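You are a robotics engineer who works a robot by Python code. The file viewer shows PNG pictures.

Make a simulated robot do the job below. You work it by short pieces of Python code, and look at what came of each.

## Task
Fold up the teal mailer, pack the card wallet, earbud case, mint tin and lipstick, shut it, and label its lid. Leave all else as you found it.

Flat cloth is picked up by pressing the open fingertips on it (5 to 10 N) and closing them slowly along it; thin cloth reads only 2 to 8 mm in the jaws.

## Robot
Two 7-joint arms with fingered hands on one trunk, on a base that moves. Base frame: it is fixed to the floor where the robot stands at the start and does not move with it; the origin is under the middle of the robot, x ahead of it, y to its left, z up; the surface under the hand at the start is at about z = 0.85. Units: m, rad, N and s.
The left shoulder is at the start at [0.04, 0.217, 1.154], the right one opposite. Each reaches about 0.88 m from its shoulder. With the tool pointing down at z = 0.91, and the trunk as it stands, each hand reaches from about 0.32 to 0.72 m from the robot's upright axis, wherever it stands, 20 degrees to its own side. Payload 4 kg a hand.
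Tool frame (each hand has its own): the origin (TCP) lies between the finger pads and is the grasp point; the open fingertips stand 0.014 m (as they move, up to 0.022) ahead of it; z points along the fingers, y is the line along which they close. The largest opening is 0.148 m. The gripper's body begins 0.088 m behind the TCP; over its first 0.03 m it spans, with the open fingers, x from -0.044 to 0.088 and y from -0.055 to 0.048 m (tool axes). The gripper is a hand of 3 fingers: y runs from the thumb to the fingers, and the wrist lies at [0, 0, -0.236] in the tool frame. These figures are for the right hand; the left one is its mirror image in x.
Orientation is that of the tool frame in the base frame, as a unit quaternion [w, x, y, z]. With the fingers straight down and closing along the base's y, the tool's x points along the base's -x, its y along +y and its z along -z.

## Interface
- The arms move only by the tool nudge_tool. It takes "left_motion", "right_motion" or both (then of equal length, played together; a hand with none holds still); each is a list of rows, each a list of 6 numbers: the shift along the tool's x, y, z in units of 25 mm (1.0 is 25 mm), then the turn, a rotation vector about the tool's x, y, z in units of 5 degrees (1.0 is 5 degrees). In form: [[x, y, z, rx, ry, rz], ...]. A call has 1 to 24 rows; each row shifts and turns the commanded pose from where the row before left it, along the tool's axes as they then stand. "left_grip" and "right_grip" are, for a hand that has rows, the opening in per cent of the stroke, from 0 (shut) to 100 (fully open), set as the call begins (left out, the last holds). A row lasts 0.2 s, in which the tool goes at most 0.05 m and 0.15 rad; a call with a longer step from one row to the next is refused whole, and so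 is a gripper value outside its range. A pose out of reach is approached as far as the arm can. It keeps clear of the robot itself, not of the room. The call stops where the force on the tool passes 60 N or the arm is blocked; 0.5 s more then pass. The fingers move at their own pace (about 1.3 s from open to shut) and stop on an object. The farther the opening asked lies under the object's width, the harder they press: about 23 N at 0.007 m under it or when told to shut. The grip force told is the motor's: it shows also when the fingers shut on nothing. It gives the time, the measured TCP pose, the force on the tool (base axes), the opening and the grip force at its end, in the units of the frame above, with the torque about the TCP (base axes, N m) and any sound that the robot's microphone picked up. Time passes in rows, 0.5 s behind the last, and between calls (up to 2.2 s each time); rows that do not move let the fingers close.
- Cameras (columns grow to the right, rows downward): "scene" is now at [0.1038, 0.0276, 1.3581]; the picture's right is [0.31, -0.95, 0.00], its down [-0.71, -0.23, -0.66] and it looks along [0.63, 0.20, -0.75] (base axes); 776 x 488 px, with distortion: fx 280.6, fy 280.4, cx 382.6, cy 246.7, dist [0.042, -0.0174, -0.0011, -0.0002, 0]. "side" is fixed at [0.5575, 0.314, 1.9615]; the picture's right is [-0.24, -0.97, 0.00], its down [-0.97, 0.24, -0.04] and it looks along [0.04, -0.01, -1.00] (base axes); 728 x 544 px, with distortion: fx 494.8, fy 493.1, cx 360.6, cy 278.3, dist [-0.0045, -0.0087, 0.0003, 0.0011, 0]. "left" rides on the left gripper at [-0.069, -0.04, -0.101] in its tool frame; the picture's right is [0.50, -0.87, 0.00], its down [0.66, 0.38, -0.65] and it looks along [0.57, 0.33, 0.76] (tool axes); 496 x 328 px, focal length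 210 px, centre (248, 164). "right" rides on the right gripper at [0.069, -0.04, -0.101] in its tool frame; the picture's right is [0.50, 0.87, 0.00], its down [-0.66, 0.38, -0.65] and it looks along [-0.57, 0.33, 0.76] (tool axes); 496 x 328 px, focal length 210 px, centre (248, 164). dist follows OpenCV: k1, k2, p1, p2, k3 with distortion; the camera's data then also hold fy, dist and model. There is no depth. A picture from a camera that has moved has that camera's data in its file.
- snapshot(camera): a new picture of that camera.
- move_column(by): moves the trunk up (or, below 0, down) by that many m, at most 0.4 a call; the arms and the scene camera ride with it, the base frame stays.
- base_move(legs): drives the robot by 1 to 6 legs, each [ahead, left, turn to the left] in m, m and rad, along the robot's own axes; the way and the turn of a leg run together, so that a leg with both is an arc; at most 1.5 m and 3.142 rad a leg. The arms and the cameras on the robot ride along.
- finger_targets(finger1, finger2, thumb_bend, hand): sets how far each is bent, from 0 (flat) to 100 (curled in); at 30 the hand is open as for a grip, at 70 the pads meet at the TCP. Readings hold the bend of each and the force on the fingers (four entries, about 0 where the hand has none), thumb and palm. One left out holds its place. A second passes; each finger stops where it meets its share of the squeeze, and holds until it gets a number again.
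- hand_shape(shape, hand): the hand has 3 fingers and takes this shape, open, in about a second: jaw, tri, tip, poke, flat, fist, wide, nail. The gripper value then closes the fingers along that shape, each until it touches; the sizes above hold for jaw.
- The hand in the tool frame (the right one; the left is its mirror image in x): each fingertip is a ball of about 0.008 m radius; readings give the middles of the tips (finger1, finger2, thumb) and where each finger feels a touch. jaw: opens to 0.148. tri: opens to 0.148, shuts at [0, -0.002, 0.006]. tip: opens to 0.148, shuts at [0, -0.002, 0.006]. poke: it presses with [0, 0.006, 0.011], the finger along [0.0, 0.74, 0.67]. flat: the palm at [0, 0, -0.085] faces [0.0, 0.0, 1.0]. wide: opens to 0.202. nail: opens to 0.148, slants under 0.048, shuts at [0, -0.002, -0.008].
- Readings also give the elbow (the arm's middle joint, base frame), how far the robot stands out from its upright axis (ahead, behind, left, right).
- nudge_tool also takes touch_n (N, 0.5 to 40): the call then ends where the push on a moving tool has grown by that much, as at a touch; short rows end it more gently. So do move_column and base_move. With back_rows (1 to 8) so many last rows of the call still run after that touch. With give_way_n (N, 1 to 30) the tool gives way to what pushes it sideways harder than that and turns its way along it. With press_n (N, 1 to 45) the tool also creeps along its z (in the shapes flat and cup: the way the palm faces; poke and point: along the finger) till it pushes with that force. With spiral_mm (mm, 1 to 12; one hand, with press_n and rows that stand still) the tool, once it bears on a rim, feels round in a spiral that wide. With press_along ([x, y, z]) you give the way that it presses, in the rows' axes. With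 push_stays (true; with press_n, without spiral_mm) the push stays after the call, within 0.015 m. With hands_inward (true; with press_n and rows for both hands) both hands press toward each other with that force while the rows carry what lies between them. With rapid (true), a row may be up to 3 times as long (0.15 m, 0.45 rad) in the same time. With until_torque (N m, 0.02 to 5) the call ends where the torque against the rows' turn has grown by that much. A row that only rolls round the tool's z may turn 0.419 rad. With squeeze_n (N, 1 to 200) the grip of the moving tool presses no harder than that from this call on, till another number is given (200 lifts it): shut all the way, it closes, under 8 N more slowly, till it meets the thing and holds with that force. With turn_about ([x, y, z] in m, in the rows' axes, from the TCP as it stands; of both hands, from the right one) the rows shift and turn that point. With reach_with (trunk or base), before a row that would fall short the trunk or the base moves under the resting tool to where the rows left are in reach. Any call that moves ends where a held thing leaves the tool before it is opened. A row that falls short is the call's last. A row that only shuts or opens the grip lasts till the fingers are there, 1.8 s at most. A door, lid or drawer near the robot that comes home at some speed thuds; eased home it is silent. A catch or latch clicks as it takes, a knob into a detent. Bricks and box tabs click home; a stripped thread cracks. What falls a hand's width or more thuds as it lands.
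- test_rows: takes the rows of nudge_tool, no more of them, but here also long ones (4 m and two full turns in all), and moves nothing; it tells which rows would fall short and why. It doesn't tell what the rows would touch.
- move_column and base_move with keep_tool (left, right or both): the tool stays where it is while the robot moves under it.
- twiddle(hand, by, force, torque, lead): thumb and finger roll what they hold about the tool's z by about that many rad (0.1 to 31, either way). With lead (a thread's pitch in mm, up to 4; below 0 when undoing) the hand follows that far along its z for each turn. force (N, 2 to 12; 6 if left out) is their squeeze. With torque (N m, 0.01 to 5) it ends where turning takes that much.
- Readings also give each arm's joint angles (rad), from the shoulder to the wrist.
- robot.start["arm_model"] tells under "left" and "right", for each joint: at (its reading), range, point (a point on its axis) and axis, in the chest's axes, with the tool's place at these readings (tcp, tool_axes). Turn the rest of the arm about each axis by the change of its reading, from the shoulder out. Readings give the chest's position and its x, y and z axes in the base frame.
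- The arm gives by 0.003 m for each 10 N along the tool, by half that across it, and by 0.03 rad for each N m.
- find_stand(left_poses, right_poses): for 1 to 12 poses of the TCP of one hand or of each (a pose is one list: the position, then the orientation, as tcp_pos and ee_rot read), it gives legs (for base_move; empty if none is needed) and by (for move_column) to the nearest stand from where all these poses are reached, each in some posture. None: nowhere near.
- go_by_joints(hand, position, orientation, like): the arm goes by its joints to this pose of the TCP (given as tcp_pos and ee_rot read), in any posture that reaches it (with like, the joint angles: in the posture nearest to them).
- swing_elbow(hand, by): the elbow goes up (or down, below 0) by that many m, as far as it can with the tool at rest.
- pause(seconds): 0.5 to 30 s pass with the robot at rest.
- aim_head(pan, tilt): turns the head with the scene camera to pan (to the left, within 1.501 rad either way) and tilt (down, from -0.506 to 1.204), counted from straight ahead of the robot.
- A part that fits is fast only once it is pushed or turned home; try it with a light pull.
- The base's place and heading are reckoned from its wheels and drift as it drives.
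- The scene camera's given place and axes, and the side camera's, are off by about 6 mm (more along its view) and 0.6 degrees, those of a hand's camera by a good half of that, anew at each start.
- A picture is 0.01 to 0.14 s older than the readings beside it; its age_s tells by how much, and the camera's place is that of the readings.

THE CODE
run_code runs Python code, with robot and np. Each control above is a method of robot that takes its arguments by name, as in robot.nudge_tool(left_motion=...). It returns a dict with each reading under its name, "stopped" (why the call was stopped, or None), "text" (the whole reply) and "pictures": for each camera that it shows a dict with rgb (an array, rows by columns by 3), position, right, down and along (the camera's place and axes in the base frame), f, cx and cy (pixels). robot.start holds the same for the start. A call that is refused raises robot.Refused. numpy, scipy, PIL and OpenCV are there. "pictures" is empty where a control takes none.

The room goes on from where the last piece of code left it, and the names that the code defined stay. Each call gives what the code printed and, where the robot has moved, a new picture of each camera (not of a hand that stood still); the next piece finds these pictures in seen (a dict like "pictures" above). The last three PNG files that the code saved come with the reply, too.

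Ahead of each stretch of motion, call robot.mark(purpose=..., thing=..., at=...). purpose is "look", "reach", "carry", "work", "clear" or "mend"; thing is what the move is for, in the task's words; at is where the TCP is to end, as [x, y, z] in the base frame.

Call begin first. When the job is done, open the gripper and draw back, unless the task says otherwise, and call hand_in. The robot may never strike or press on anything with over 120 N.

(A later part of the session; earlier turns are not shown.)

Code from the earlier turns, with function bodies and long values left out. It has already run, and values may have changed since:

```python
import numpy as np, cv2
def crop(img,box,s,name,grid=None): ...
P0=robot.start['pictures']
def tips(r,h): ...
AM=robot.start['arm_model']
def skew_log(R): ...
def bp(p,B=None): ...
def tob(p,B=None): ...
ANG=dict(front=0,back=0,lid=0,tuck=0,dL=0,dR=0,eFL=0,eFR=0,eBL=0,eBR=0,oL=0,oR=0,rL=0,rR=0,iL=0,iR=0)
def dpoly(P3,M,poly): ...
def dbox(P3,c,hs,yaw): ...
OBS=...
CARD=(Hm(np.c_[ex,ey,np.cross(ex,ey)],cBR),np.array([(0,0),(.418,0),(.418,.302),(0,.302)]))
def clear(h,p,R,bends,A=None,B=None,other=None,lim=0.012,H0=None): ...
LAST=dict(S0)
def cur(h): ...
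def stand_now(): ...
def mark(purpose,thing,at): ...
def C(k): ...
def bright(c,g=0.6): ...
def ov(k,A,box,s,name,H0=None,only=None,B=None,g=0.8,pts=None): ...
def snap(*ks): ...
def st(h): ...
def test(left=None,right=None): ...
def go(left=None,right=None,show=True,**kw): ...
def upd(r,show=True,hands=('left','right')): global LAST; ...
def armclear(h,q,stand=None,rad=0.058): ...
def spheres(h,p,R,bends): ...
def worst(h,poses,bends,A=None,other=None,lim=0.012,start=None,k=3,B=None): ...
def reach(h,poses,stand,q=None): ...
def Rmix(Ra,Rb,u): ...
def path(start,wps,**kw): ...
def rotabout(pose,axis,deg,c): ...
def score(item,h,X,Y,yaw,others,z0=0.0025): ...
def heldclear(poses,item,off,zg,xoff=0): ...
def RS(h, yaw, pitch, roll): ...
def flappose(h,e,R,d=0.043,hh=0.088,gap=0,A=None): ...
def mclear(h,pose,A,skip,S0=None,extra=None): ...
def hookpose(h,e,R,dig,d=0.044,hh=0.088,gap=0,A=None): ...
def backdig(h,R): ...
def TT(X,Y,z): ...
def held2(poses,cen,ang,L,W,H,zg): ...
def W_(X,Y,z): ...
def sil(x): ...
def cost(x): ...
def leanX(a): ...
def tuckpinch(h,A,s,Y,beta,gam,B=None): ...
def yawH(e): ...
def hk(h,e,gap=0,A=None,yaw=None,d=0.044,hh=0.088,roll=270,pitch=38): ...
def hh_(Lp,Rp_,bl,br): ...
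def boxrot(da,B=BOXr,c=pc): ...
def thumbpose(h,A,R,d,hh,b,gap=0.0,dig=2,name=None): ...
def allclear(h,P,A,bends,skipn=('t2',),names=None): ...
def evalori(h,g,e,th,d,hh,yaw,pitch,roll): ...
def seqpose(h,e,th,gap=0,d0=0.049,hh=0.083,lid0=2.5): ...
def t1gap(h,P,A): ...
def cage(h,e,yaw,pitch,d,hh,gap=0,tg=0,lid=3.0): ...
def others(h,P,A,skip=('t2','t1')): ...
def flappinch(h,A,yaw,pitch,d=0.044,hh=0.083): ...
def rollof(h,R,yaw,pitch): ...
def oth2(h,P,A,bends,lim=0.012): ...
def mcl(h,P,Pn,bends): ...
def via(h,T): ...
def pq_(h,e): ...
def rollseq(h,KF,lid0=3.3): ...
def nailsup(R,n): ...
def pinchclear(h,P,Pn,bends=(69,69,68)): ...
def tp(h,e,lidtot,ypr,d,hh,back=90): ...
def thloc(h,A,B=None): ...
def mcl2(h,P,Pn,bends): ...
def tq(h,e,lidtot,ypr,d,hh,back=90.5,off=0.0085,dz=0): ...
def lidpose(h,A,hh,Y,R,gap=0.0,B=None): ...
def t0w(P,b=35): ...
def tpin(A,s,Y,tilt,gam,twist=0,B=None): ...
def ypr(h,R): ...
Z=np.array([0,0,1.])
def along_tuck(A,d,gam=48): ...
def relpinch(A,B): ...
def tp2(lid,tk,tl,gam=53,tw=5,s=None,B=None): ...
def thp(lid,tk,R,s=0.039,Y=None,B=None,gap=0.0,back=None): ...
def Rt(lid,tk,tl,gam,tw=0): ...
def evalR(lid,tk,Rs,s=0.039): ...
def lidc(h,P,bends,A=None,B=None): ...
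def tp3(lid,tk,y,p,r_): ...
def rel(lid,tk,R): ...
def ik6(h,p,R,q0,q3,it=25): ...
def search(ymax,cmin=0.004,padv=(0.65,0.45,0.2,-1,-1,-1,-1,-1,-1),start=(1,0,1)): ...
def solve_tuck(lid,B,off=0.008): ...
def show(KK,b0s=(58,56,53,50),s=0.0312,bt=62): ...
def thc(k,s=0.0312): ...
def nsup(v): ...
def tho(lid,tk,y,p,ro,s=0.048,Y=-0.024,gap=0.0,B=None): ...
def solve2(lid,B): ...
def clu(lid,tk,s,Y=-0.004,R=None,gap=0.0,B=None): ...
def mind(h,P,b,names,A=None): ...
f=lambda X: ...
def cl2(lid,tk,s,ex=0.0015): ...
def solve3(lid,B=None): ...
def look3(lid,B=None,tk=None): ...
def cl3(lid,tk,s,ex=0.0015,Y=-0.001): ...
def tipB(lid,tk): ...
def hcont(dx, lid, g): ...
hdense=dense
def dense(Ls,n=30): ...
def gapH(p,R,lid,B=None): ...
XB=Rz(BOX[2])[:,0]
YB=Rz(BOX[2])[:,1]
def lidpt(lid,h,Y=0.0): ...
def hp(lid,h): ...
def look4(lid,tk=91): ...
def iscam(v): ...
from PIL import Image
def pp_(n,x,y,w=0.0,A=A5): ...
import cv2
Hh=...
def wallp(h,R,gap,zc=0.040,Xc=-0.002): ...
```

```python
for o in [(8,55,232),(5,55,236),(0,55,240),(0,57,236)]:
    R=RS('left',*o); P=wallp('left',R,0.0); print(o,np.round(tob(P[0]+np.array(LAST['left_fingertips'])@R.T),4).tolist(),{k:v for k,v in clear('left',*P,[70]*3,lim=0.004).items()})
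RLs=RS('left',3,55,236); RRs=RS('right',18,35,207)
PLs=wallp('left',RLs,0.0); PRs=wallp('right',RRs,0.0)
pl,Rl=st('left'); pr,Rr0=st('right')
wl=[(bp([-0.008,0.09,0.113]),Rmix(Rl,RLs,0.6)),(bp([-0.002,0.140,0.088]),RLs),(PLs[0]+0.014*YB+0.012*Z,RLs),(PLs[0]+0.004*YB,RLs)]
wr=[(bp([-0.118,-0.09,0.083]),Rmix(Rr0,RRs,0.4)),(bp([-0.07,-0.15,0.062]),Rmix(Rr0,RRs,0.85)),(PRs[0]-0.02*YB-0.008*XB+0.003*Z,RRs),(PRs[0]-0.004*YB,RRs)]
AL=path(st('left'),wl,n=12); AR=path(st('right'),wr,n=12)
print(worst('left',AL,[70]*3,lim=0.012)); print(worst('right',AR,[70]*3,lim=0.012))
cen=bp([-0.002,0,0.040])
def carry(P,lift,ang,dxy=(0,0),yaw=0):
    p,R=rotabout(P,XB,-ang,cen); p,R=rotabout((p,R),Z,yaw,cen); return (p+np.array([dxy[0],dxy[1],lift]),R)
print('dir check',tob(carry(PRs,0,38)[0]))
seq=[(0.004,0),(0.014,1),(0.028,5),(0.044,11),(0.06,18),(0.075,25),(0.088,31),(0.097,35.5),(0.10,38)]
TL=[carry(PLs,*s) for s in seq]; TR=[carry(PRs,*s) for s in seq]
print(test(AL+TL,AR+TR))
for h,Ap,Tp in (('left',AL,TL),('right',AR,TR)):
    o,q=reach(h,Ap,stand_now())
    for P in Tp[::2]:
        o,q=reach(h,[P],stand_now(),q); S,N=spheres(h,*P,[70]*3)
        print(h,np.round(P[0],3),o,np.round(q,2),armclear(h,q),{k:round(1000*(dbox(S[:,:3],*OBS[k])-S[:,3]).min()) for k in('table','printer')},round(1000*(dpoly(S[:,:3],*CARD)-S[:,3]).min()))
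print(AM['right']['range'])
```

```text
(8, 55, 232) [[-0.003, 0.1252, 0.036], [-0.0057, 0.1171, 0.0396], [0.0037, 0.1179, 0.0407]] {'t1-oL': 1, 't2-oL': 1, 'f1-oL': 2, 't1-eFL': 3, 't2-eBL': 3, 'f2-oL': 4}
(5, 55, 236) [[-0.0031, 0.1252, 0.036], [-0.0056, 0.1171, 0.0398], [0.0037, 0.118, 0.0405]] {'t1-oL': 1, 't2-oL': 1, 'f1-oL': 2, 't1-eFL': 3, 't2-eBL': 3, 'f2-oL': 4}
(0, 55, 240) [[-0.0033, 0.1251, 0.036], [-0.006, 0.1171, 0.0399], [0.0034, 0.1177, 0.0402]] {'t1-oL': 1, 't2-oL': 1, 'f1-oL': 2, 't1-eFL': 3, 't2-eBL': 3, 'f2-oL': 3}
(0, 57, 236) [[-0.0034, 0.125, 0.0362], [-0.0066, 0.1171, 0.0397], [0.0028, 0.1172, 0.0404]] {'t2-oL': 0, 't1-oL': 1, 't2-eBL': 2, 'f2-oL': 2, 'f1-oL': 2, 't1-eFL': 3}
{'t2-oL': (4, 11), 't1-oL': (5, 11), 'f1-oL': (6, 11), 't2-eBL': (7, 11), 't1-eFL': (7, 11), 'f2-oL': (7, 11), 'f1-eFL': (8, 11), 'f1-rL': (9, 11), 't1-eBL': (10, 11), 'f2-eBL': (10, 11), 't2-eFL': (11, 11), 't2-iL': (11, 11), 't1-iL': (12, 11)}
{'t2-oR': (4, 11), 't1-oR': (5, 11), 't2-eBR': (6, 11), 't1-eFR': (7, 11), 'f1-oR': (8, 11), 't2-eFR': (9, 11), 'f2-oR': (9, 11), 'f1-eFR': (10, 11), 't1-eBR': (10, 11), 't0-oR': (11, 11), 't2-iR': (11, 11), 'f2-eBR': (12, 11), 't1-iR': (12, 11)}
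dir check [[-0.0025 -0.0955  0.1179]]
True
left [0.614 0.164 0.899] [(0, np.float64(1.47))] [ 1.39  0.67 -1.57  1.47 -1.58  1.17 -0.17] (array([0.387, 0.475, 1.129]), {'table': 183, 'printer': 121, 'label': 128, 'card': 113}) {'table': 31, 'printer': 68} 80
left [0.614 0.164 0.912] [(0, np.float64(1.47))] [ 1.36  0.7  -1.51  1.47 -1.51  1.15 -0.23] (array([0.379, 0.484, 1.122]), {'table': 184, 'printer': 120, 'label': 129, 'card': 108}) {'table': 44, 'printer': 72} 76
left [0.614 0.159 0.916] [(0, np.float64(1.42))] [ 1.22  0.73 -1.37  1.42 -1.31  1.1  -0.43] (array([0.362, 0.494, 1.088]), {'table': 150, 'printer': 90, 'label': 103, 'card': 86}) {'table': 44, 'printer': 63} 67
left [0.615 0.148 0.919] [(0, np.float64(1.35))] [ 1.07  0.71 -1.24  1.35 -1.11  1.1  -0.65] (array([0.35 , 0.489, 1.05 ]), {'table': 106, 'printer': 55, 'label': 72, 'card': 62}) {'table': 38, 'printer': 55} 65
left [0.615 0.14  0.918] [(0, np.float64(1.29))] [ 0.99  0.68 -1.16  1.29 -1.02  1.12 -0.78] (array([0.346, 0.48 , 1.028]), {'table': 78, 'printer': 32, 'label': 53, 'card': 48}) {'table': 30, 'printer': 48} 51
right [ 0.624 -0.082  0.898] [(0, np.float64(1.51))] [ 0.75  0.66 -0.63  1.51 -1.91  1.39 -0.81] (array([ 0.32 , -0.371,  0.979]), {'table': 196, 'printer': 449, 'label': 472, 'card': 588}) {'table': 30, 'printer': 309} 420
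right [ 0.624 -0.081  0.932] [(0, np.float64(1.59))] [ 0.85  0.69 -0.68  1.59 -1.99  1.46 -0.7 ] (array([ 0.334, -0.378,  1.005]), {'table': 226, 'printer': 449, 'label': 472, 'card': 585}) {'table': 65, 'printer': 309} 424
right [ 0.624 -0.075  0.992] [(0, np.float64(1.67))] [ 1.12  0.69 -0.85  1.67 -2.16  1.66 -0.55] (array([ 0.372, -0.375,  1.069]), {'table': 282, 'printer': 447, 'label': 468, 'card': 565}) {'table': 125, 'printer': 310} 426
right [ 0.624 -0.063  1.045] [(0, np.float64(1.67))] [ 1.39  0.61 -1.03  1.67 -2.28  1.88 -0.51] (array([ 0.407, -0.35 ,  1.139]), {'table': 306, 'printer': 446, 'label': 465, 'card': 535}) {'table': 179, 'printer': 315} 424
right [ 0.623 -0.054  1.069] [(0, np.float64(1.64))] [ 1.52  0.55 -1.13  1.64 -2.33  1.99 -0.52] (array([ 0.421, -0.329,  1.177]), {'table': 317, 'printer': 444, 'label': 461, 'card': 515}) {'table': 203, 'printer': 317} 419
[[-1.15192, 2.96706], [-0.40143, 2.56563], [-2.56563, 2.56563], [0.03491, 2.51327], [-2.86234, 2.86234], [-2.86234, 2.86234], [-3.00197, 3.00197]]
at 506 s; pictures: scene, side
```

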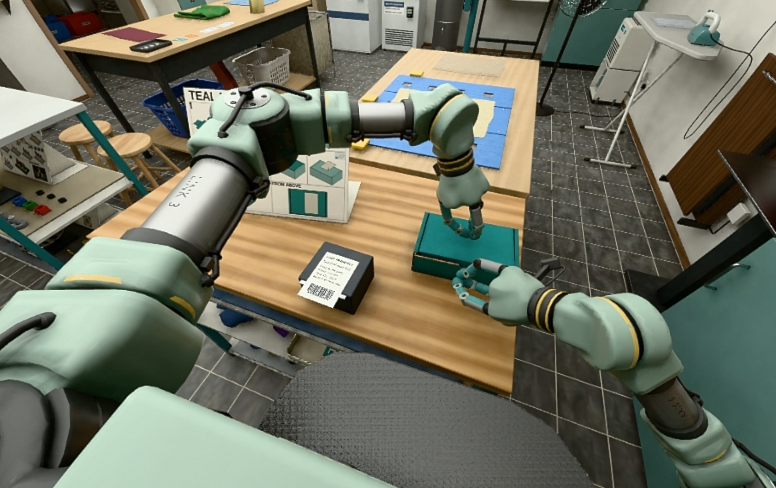

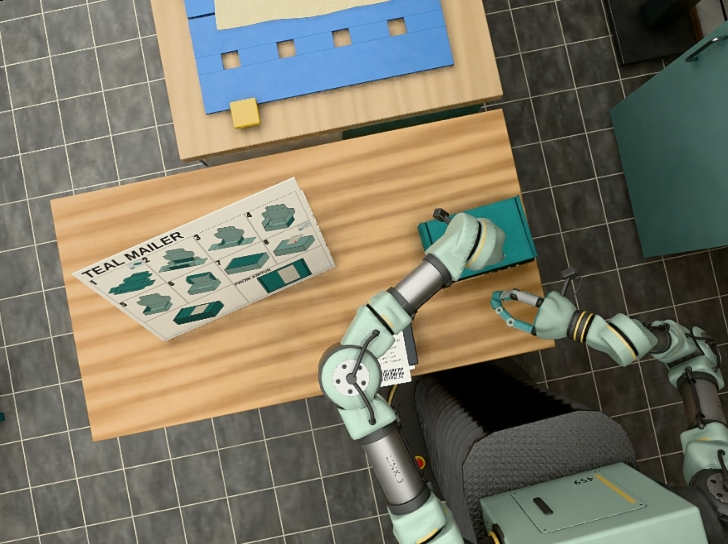

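```python
RLs=RS('left',0,56,238); PLs=wallp('left',RLs,0.0)
wl=[(bp([-0.008,0.09,0.113]),Rmix(Rl,RLs,0.6)),(bp([-0.002,0.140,0.088]),RLs),(PLs[0]+0.014*YB+0.012*Z,RLs),(PLs[0]+0.003*YB,RLs)]
wr[-1]=(PRs[0]-0.003*YB,RRs)
AL=path(st('left'),wl,n=12); AR=path(st('right'),wr,n=12)
mark('mend','teal mailer: take it by its side walls to shift the card wallet from under the flap',PLs[0])
r=go(left=AL,right=AR)
print(tob(tips(LAST,'left')),tob(tips(LAST,'right')))
if r['stopped'] is None:
    r=upd(robot.nudge_tool(left_motion=[[0.]*6]*4,right_motion=[[0.]*6]*4,press_n=12,hands_inward=True))
    print(tob(tips(LAST,'left')),tob(tips(LAST,'right')),r.get('left_touch'),r.get('right_touch'))
snap('scene','side')
ov('scene',{},(390,170,570,320),6,'a.png',only=['lid','front','oR','oL'])
ov('side',{},(400,170,580,310),6,'c.png',only=['lid','front','oR','oL'])
```

```text
t 510.0 stopped: None
  left p [0.6142, 0.167, 0.8939] F [-0.2, 1.0, 0.6] T [-0.03, -0.01, 0.02] gap 0.0001 bend [71.0, 70.0, 70.0] ff [0.0, 0.0, 0.1, 0.1, 0.0, 0.1] q [ 1.4   0.65 -1.57  1.46 -1.58  1.21 -0.19]
  right p [0.6257, -0.0863, 0.893] F [-0.5, 0.9, 0.3] T [-0.01, -0.01, 0.02] gap 0.0 bend [71.0, 70.0, 70.0] ff [0.0, 0.0, 0.0, 0.1, 0.0, 0.0] q [ 0.74  0.68 -0.62  1.52 -1.89  1.38 -0.83]
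   left miss mm [ 0.4  0.1 -0.7] deg [ 0.1  0.3 -0.1] elbow [0.3902, 0.4704, 1.1262]
   right miss mm [ 1.1 -1.1 -0.6] deg [-0.  -0.   0.2] elbow [0.3133, -0.3755, 0.9804]
[[-0.003   0.1282  0.0354]
 [-0.006   0.1202  0.0391]
 [ 0.0035  0.1205  0.0396]] [[ 0.0032 -0.1249  0.0345]
 [-0.0047 -0.1202  0.0388]
 [ 0.005  -0.1204  0.0437]]
t 511.0 stopped: None
  left p [0.616, 0.163, 0.8943] F [-1.3, 12.6, 2.5] T [0.0, 0.02, -0.09] gap 0.0001 bend [71.0, 70.0, 70.0] ff [0.0, 0.0, 0.0, 0.0, 0.0, 0.0] q [ 1.4   0.64 -1.57  1.45 -1.59  1.21 -0.18]
  right p [0.6278, -0.0857, 0.8938] F [0.1, -11.2, 0.2] T [-0.02, -0.01, -0.03] gap 0.0 bend [70.0, 71.0, 71.0] ff [0.0, 0.0, 0.0, 0.1, 0.1, 0.1] q [ 0.74  0.68 -0.63  1.53 -1.9   1.38 -0.81]
[[-0.0003  0.1255  0.0352]
 [-0.0049  0.1161  0.0392]
 [ 0.0037  0.1165  0.0392]] [[ 0.0048 -0.1252  0.0347]
 [-0.0035 -0.1204  0.0392]
 [ 0.006  -0.1215  0.0438]] None None
at 511 s; pictures: scene, right, left, side, a.png, c.png
```

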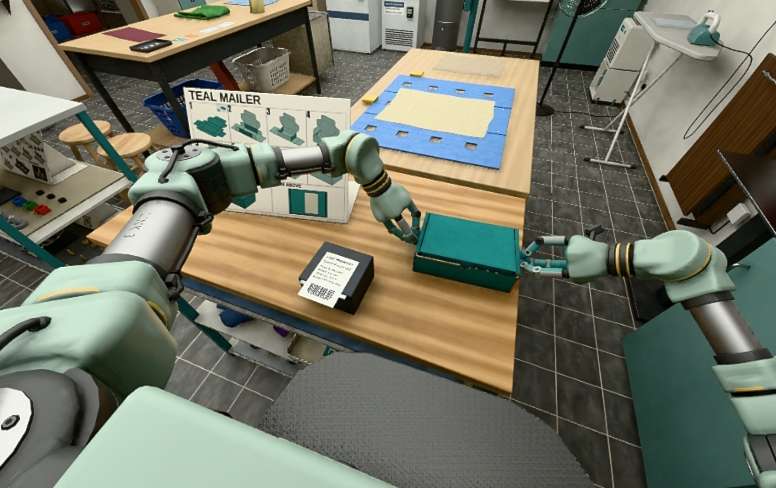

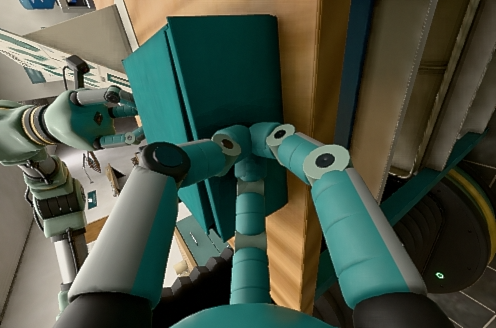

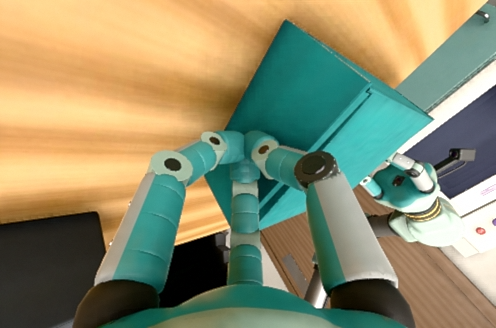

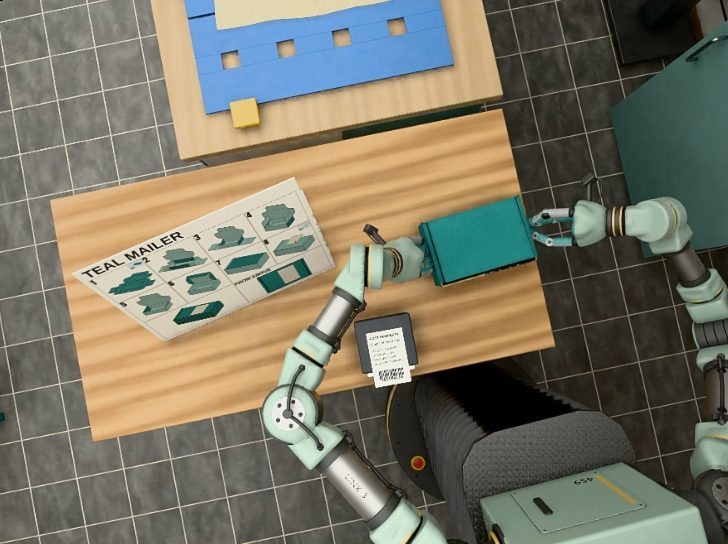

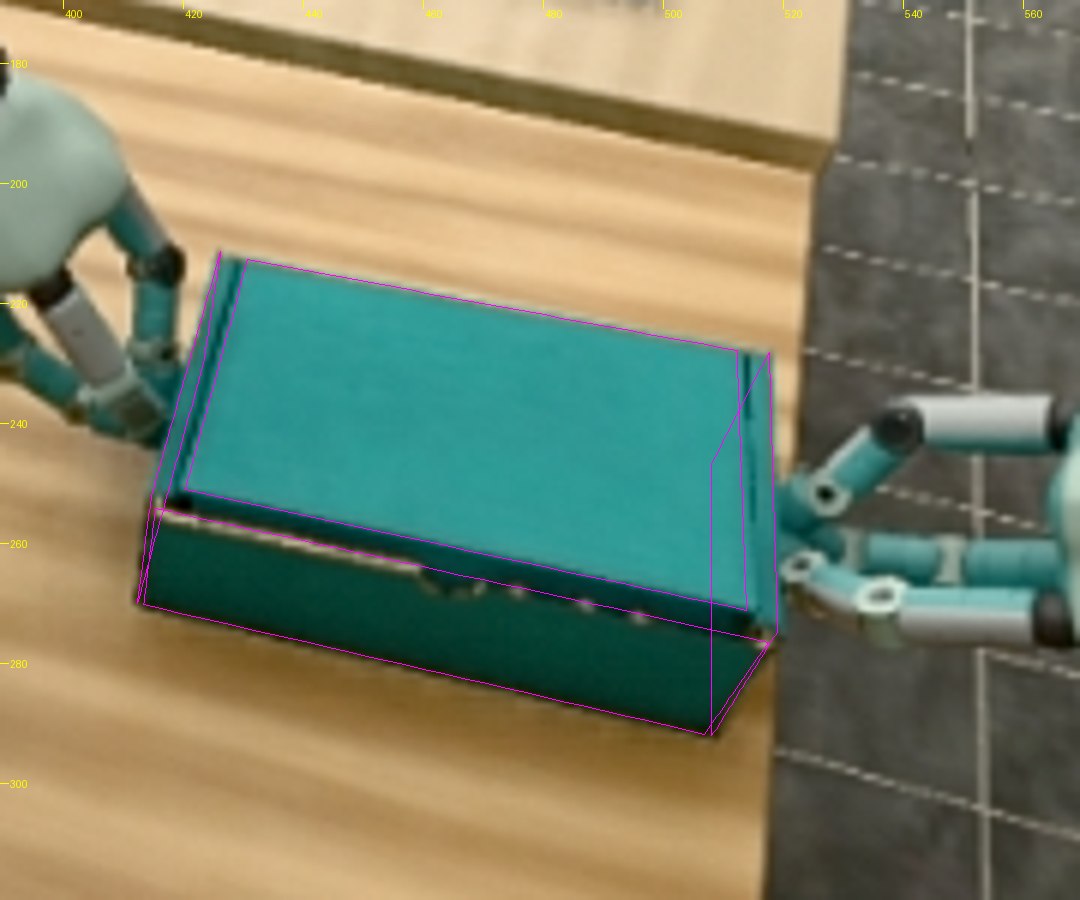

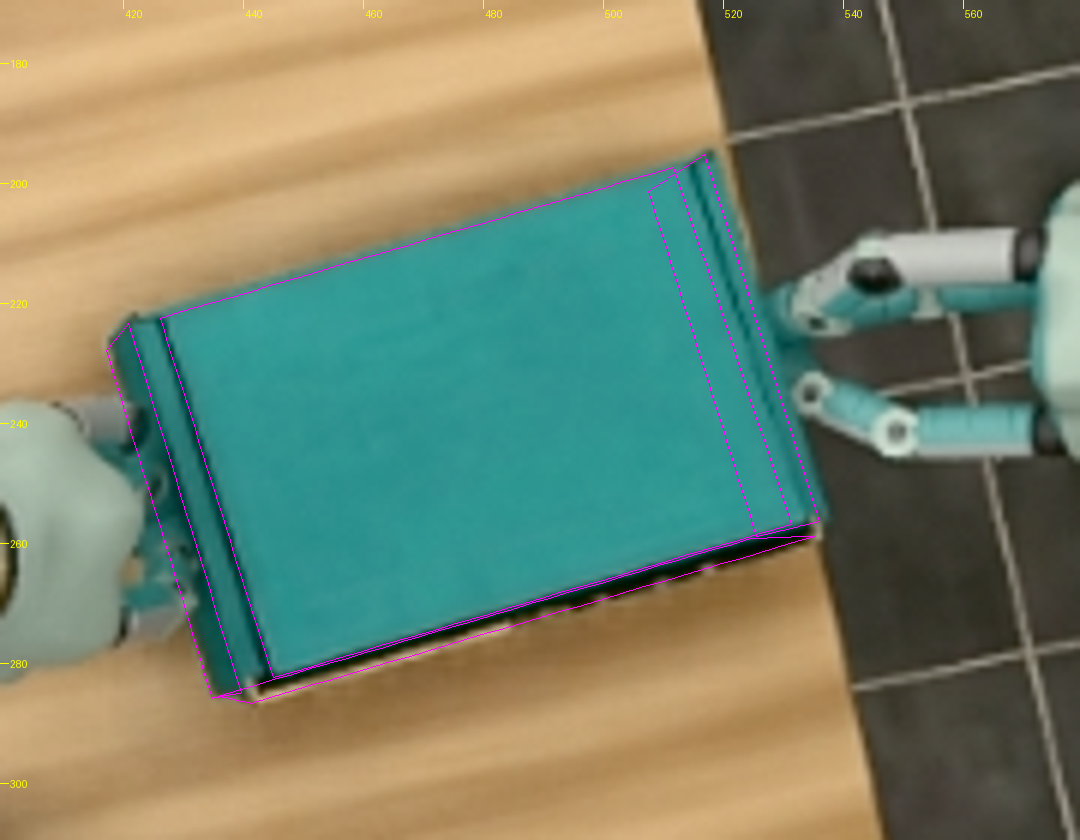

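```python
KEEP2={k:dict(C(k)) for k in('left','right','scene','side')}
crop(bright(C('right'),0.6)['rgb'],(110,0,300,250),5,'a.png',grid=10)
crop(bright(C('left'),0.8)['rgb'],(240,10,440,240),5,'b.png',grid=10)
print(tob(C('right')['position']),tob(C('left')['position']))
for h in('left','right'): print(h,np.round(1000*(st(h)[0]-cur(h)[0]),1),np.round(np.degrees(skew_log(st(h)[1]@cur(h)[1].T)),1))
print(LAST['text'][-600:])
```

```text
[[ 0.0467 -0.225   0.1032]] [[0.069  0.2086 0.1059]]
left [-1.3 -4.9  0.4] [-0.3 -0.3 -0.2]
right [-2.7  6.7 -0.9] [0.3 0.1 0.4]
28, 0.0071], [-0.0053, 0.0028, 0.006], [0.0009, -0.0058, 0.005]]
right_joint angles: [0.742, 0.681, -0.627, 1.527, -1.899, 1.375, -0.808]
right_elbow: [0.3147, -0.3732, 0.9787]
left joints allow a turn about the tool's z of: [2.793, -3.142]
right joints allow a turn about the tool's z of: [4.363, -2.094]
trunk travel left (down, up): [-0.352, 0.154]
robot x, y, heading: [0.0507, 0.0536, 0.011]
stands out: [0.659, 0.276, 0.479, 0.513]
chest position: [0.0571, 0.0542, 1.1803]
chest axes: [[0.9999, 0.0162, -0.0043], [-0.0162, 0.9999, 0.0002], [0.0043, -0.0002, 1.0]]
head pan, tilt: [0.314, 0.841]
at 511 s; pictures: scene, side, a.png, b.png
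```

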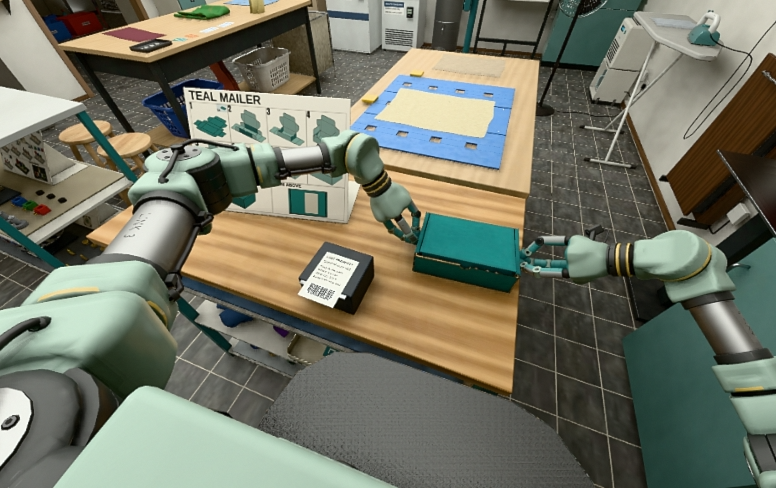

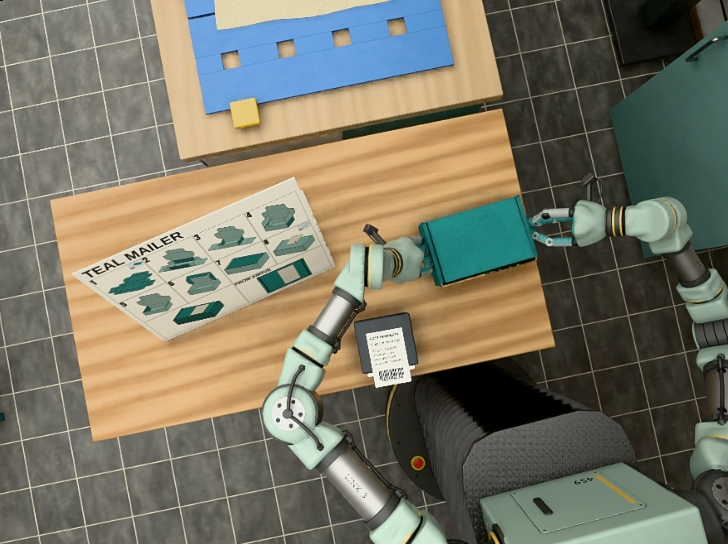

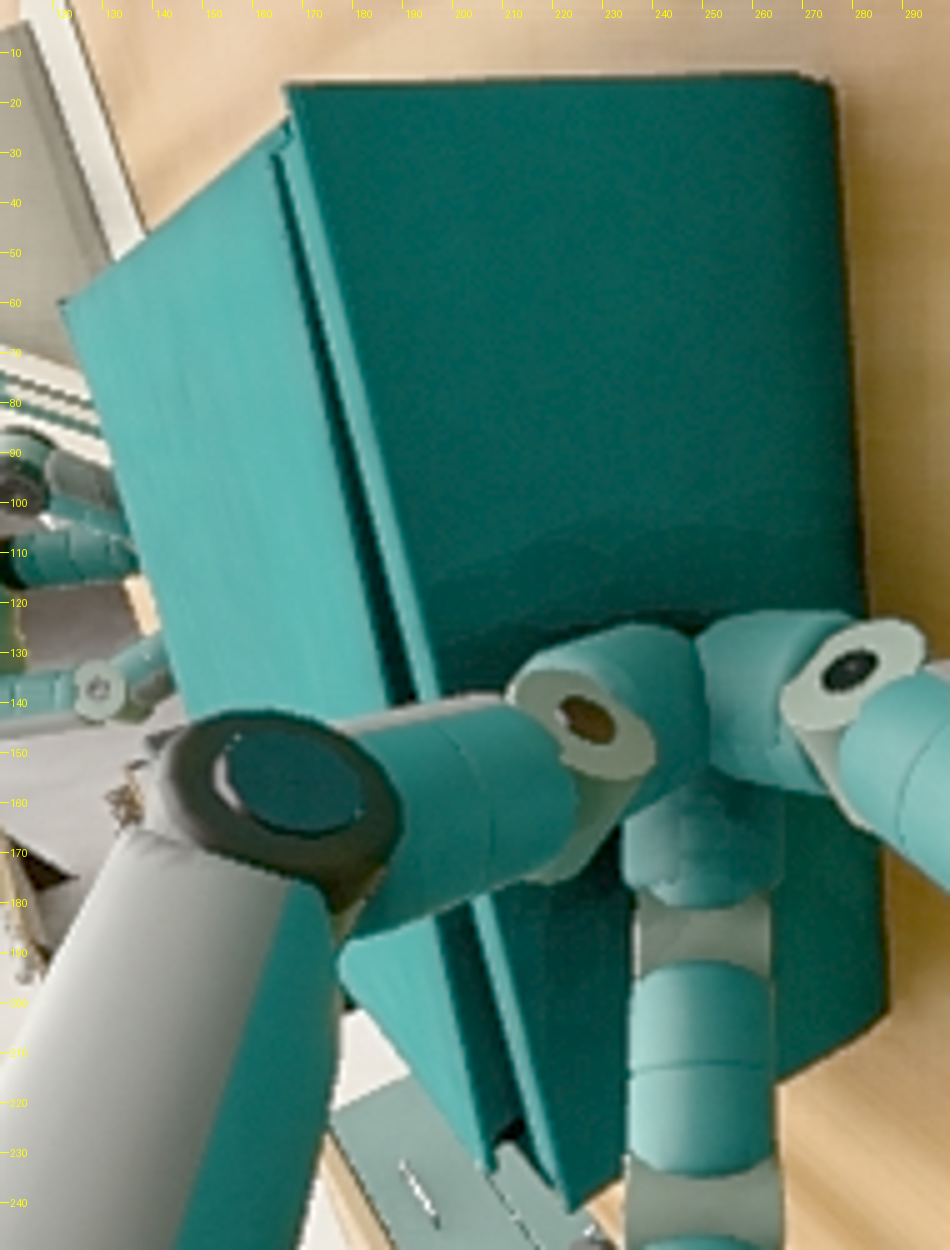

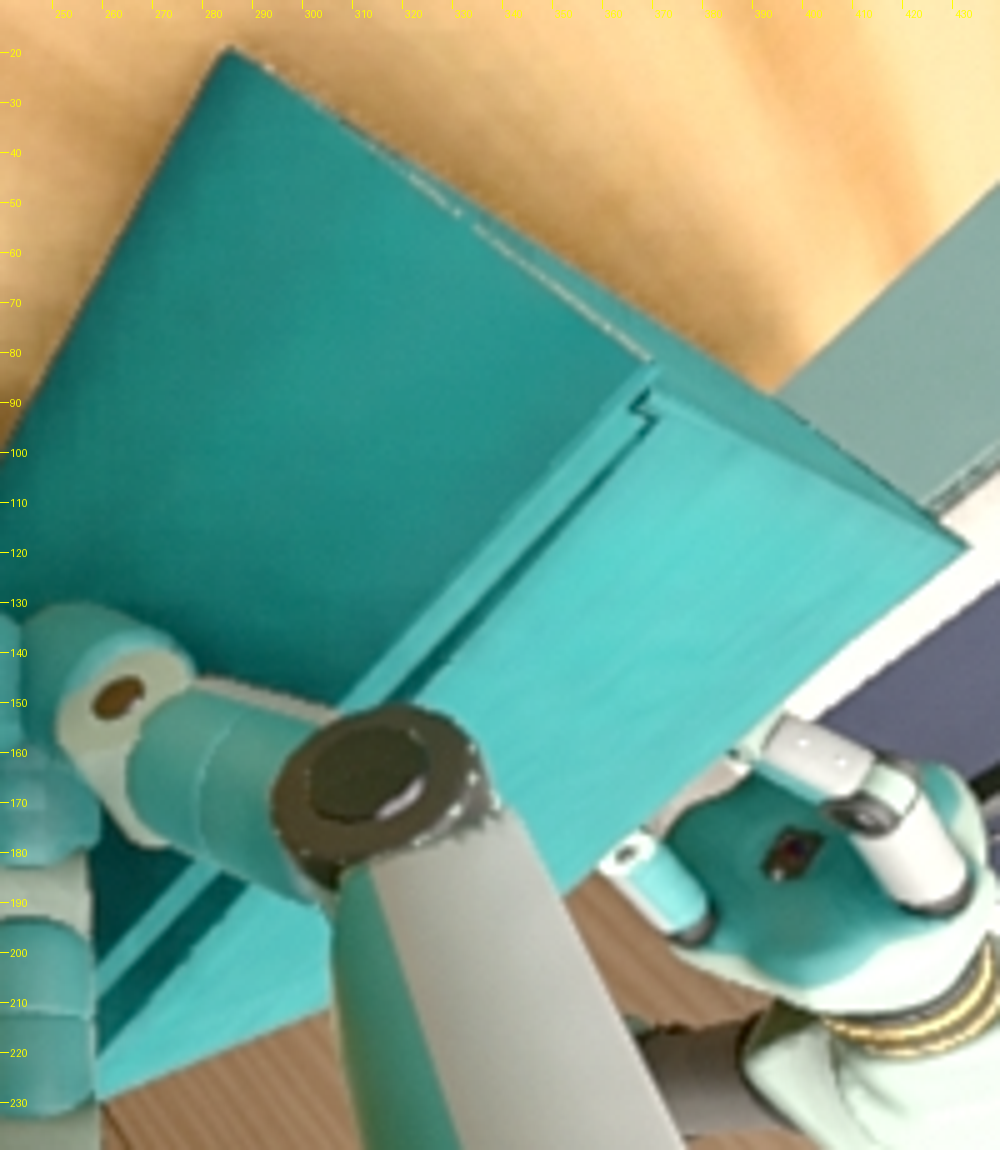

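```python
L0,R0s=st('left'),st('right')
cen=0.5*(tips(LAST,'left')[1:].mean(0)+tips(LAST,'right')[1:].mean(0)); print(tob(cen))
seq=[(0.003,0),(0.009,0.3),(0.016,1),(0.022,2)]
mark('mend','teal mailer: tip it so the card wallet slides from under the flap',carry(L0,0.10,38)[0])
r=go(left=[carry(L0,*s) for s in seq],right=[carry(R0s,*s) for s in seq],press_n=12,hands_inward=True)
crop(bright(C('right'),0.6)['rgb'] if snap('right') is None or True else 0,(110,0,300,250),4,'a.png',grid=10)
```

```text
[[ 0.0003 -0.0023  0.0404]]
t 512.5 stopped: None
  left p [0.6161, 0.1631, 0.9103] F [-0.3, 11.7, -0.8] T [0.1, -0.01, -0.06] gap 0.0001 bend [71.0, 70.0, 70.0] ff [0.0, 0.1, 0.1, 0.0, 0.1, 0.0] q [ 1.42  0.66 -1.55  1.47 -1.56  1.22 -0.2 ]
  right p [0.6274, -0.0843, 0.9177] F [0.7, -10.5, -1.3] T [-0.08, 0.01, -0.03] gap 0.0 bend [70.0, 71.0, 72.0] ff [0.0, 0.1, 0.1, 0.1, 0.1, 0.0] q [ 0.8   0.7  -0.65  1.58 -1.94  1.42 -0.74]
   left miss mm [ 1.4  4.9 -2.2] deg [ 0.5 -0.   0. ] elbow [0.3907, 0.4765, 1.1346]
   right miss mm [ 2.3 -5.4 -1.3] deg [-0.6  0.2 -0.2] elbow [0.3239, -0.3795, 0.9967]
at 512 s; pictures: scene, right, left, side, a.png
```

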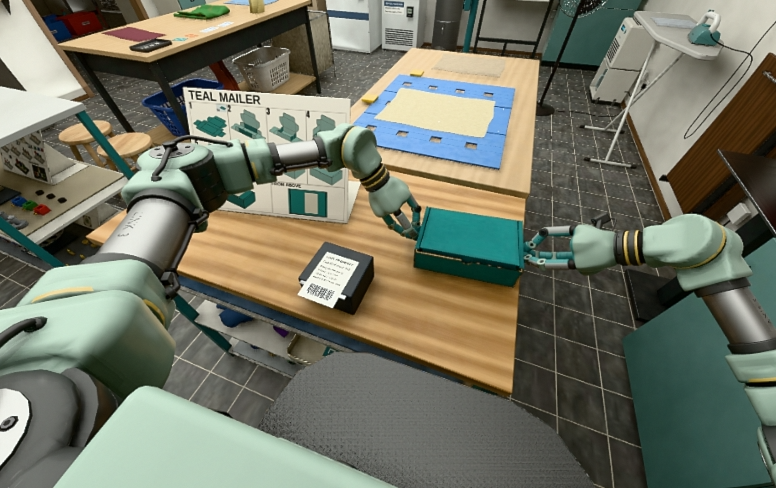

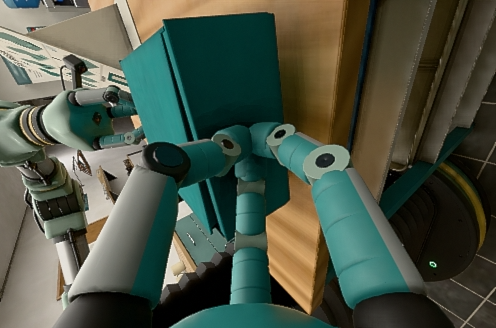

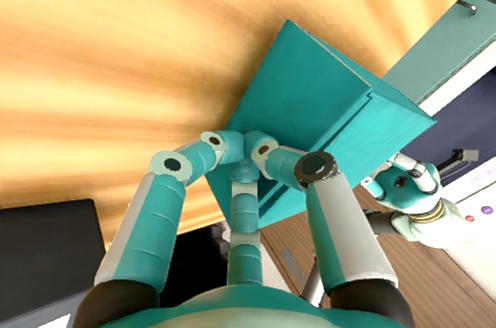

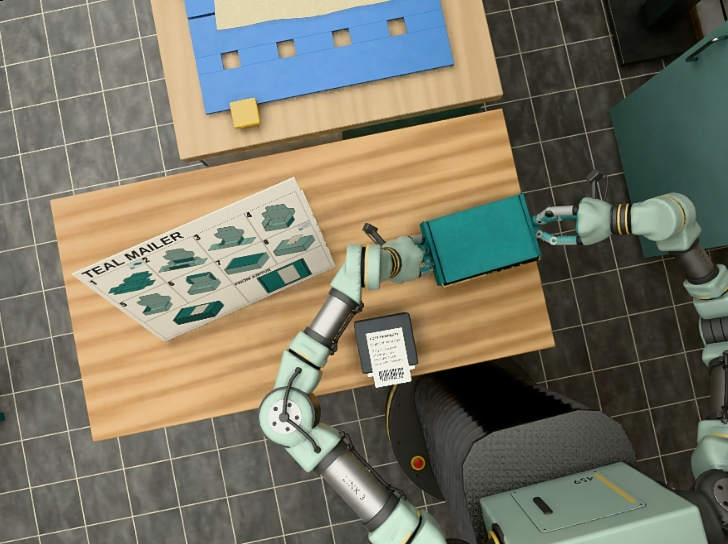

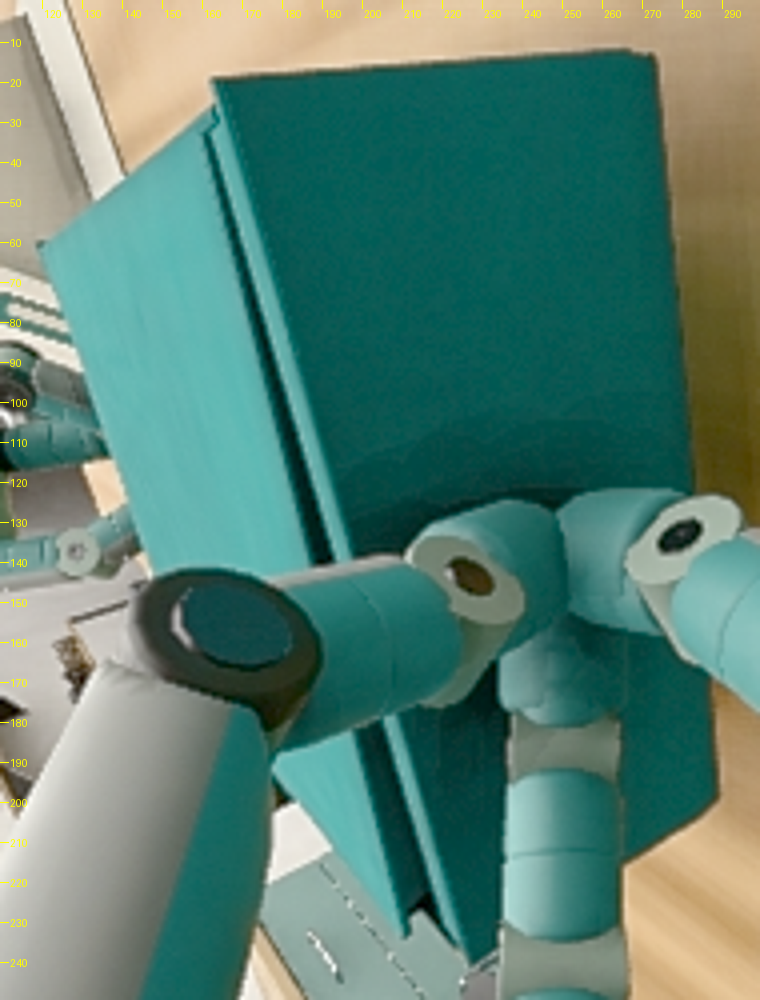

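```python
def incr(P0_,Pnow,s_now,s):
    # apply the rigid motion from s_now to s onto the present commanded pose
    a=carry(P0_,*s_now); b=carry(P0_,*s); dR=b[1]@a[1].T
    return (b[0]+dR@(Pnow[0]-a[0]),dR@Pnow[1])
s_now=(0.022,2)
seq=[(0.028,3.5),(0.039,7.5),(0.052,13),(0.066,19),(0.079,25),(0.09,30.5),(0.099,35),(0.104,37.5),(0.105,38),(0.105,38),(0.105,38)]
TL=[incr(L0,st('left'),s_now,s) for s in seq]; TR=[incr(R0s,st('right'),s_now,s) for s in seq]
if test(TL,TR):
    r=go(left=TL,right=TR,press_n=12,hands_inward=True); s_now=seq[-1]
    print(armclear('left',np.array(LAST['left_joint angles'])))
```

```text
t 514.9 stopped: None
  left p [0.6156, 0.1386, 0.9202] F [-0.8, 10.0, -9.9] T [0.15, -0.07, -0.03] gap 0.0001 bend [71.0, 70.0, 70.0] ff [0.0, 0.0, 0.1, 0.0, 0.0, 0.0] q [ 1.02  0.67 -1.16  1.31 -1.08  1.15 -0.74]
  right p [0.6264, -0.0538, 1.0743] F [1.8, -10.1, 6.7] T [-0.09, -0.02, -0.02] gap 0.0 bend [70.0, 71.0, 72.0] ff [0.0, 0.0, 0.0, 0.0, 0.0, 0.0] q [ 1.54  0.57 -1.14  1.66 -2.31  1.98 -0.5 ]
   left miss mm [-0.1  4.  -5.5] deg [0.7 0.2 0.1] elbow [0.3489, 0.482, 1.0292]
   right miss mm [ 2.6 -1.3  4.4] deg [-0.3 -0.1 -0.3] elbow [0.4205, -0.3326, 1.1844]
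(array([0.351, 0.477, 1.034]), {'table': 94, 'printer': 41, 'label': 60, 'card': 54})
at 515 s; pictures: scene, right, left, side
```

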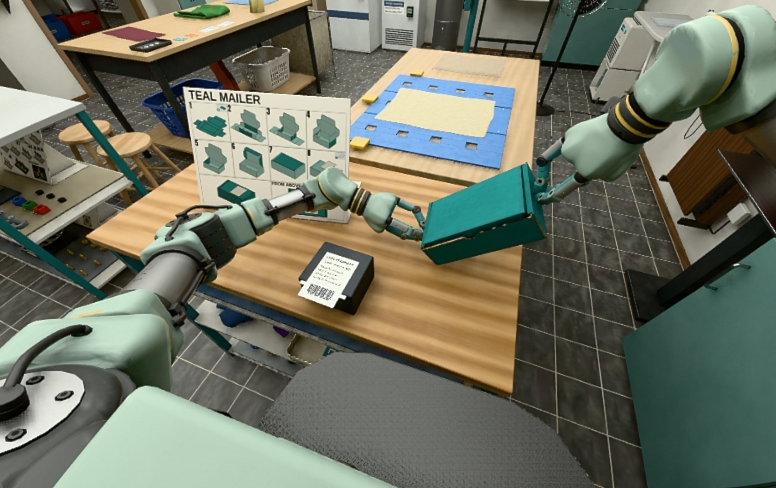

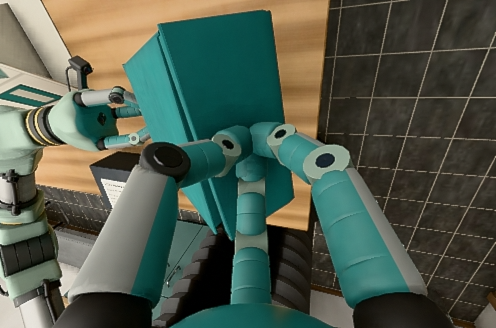

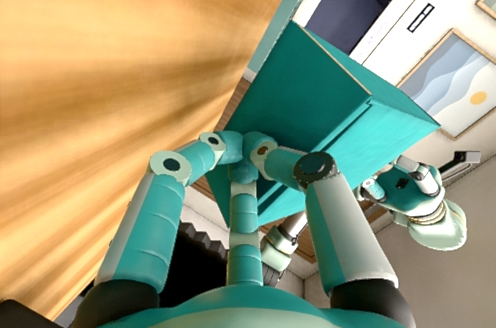

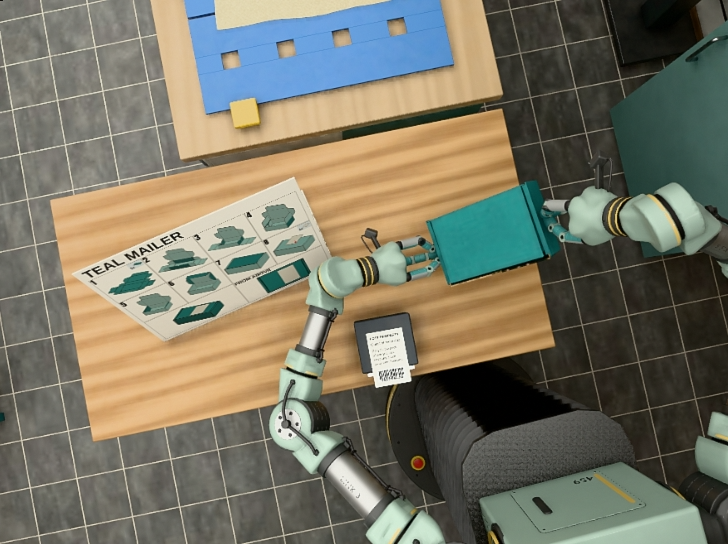

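```python
seq=[(0.112,40),(0.124,44),(0.133,47),(0.136,48),(0.136,48),(0.136,48)]
s_now=(0.105,38)
TL=[incr(L0,st('left'),s_now,s) for s in seq]; TR=[incr(R0s,st('right'),s_now,s) for s in seq]
o,q=reach('left',TL,stand_now()); print(armclear('left',q),q); S,N=spheres('left',*TL[-1],[70]*3); print({k:round(1000*(dbox(S[:,:3],*OBS[k])-S[:,3]).min()) for k in('table','printer')},round(1000*(dpoly(S[:,:3],*CARD)-S[:,3]).min()))
dx,dy,dyaw=-0.035,0.012,-4.0
back_=[(0.133,46.5,0.0),(0.122,42,0.03),(0.107,35.5,0.1),(0.091,28.5,0.2),(0.075,21.5,0.35),(0.06,15,0.5),(0.046,9,0.65),(0.034,4.5,0.8),(0.024,1.5,0.92),(0.016,0.2,1.0),(0.010,0,1.0)]
seq2=seq+[(a,b,(dx*u,dy*u),dyaw*u) for a,b,u in back_]
TL=[incr(L0,st('left'),s_now,s) for s in seq2]; TR=[incr(R0s,st('right'),s_now,s) for s in seq2]
q=None
for P in TL[5::2]:
    o,q=reach('left',[P],stand_now(),q); S,N=spheres('left',*P,[70]*3); print(armclear('left',q)[1],{k:round(1000*(dbox(S[:,:3],*OBS[k])-S[:,3]).min()) for k in('table','printer')})
print(test(TL,TR))
```

```text
(array([0.349, 0.459, 1.009]), {'table': 65, 'printer': 16, 'label': 36, 'card': 37}) [ 0.9363  0.6092 -1.0631  1.2246 -0.9607  1.2068 -0.8897]
{'table': 45, 'printer': 46} 40
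{'table': 65, 'printer': 16, 'label': 36, 'card': 37} {'table': 45, 'printer': 46}
{'table': 84, 'printer': 33, 'label': 53, 'card': 46} {'table': 46, 'printer': 57}
{'table': 128, 'printer': 72, 'label': 87, 'card': 70} {'table': 50, 'printer': 61}
{'table': 169, 'printer': 107, 'label': 117, 'card': 96} {'table': 53, 'printer': 65}
{'table': 194, 'printer': 129, 'label': 136, 'card': 118} {'table': 51, 'printer': 66}
{'table': 195, 'printer': 131, 'label': 137, 'card': 126} {'table': 42, 'printer': 59}
True
at 515 s; pictures: scene, side
```

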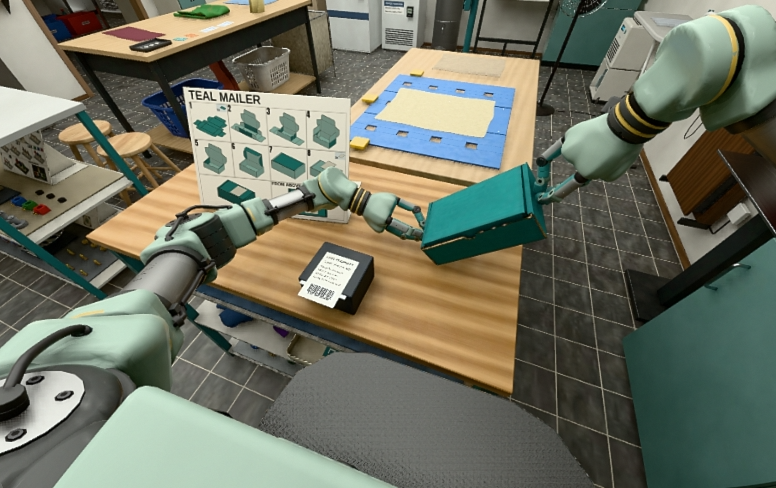

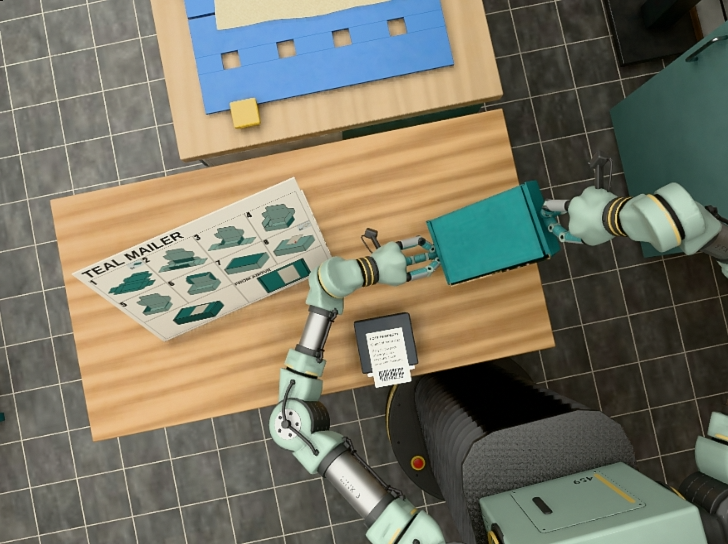

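```python
seq=[(0.116,40),(0.135,44),(0.150,47),(0.155,48),(0.155,48),(0.155,48)]
back_=[(0.151,46.5,0.0),(0.137,42,0.03),(0.118,35.5,0.1),(0.099,28.5,0.2),(0.081,21.5,0.35),(0.064,15,0.5),(0.049,9,0.65),(0.036,4.5,0.8),(0.026,1.5,0.92),(0.018,0.2,1.0),(0.013,0,1.0)]
seq2=seq+[(a,b,(dx*u,dy*u),dyaw*u) for a,b,u in back_]
TL=[incr(L0,st('left'),s_now,s) for s in seq2]; TR=[incr(R0s,st('right'),s_now,s) for s in seq2]
if test(TL,TR):
    mark('mend','teal mailer: tip it so the card wallet slides from under the flap, and set it down',TL[-1][0])
    r=go(left=TL,right=TR,press_n=12,hands_inward=True); s_now=seq2[-1]
    snap('right'); crop(bright(C('right'),0.6)['rgb'],(110,0,330,250),4,'a.png',grid=10)
```

```text
t 518.9 stopped: None
  left p [0.5885, 0.1752, 0.9037] F [-0.5, 12.8, -1.3] T [0.1, -0.01, -0.06] gap 0.0001 bend [71.0, 70.0, 70.0] ff [0.1, 0.0, 0.0, 0.1, 0.2, 0.0] q [ 1.41  0.7  -1.56  1.55 -1.6   1.26 -0.22]
  right p [0.5831, -0.0714, 0.9079] F [0.3, -11.6, -0.3] T [-0.08, 0.04, -0.04] gap 0.0 bend [70.0, 71.0, 72.0] ff [0.1, 0.1, 0.1, 0.0, 0.0, 0.1] q [ 0.68  0.79 -0.67  1.81 -1.94  1.22 -0.49]
   left miss mm [ 0.7  6.3 -2.8] deg [0.4 0.1 0.3] elbow [0.3814, 0.4885, 1.1336]
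   right miss mm [ 1.  -6.2  0.7] deg [-0.6 -0.1 -0.3] elbow [0.2889, -0.4048, 0.9859]
at 519 s; pictures: scene, right, left, side, a.png
```

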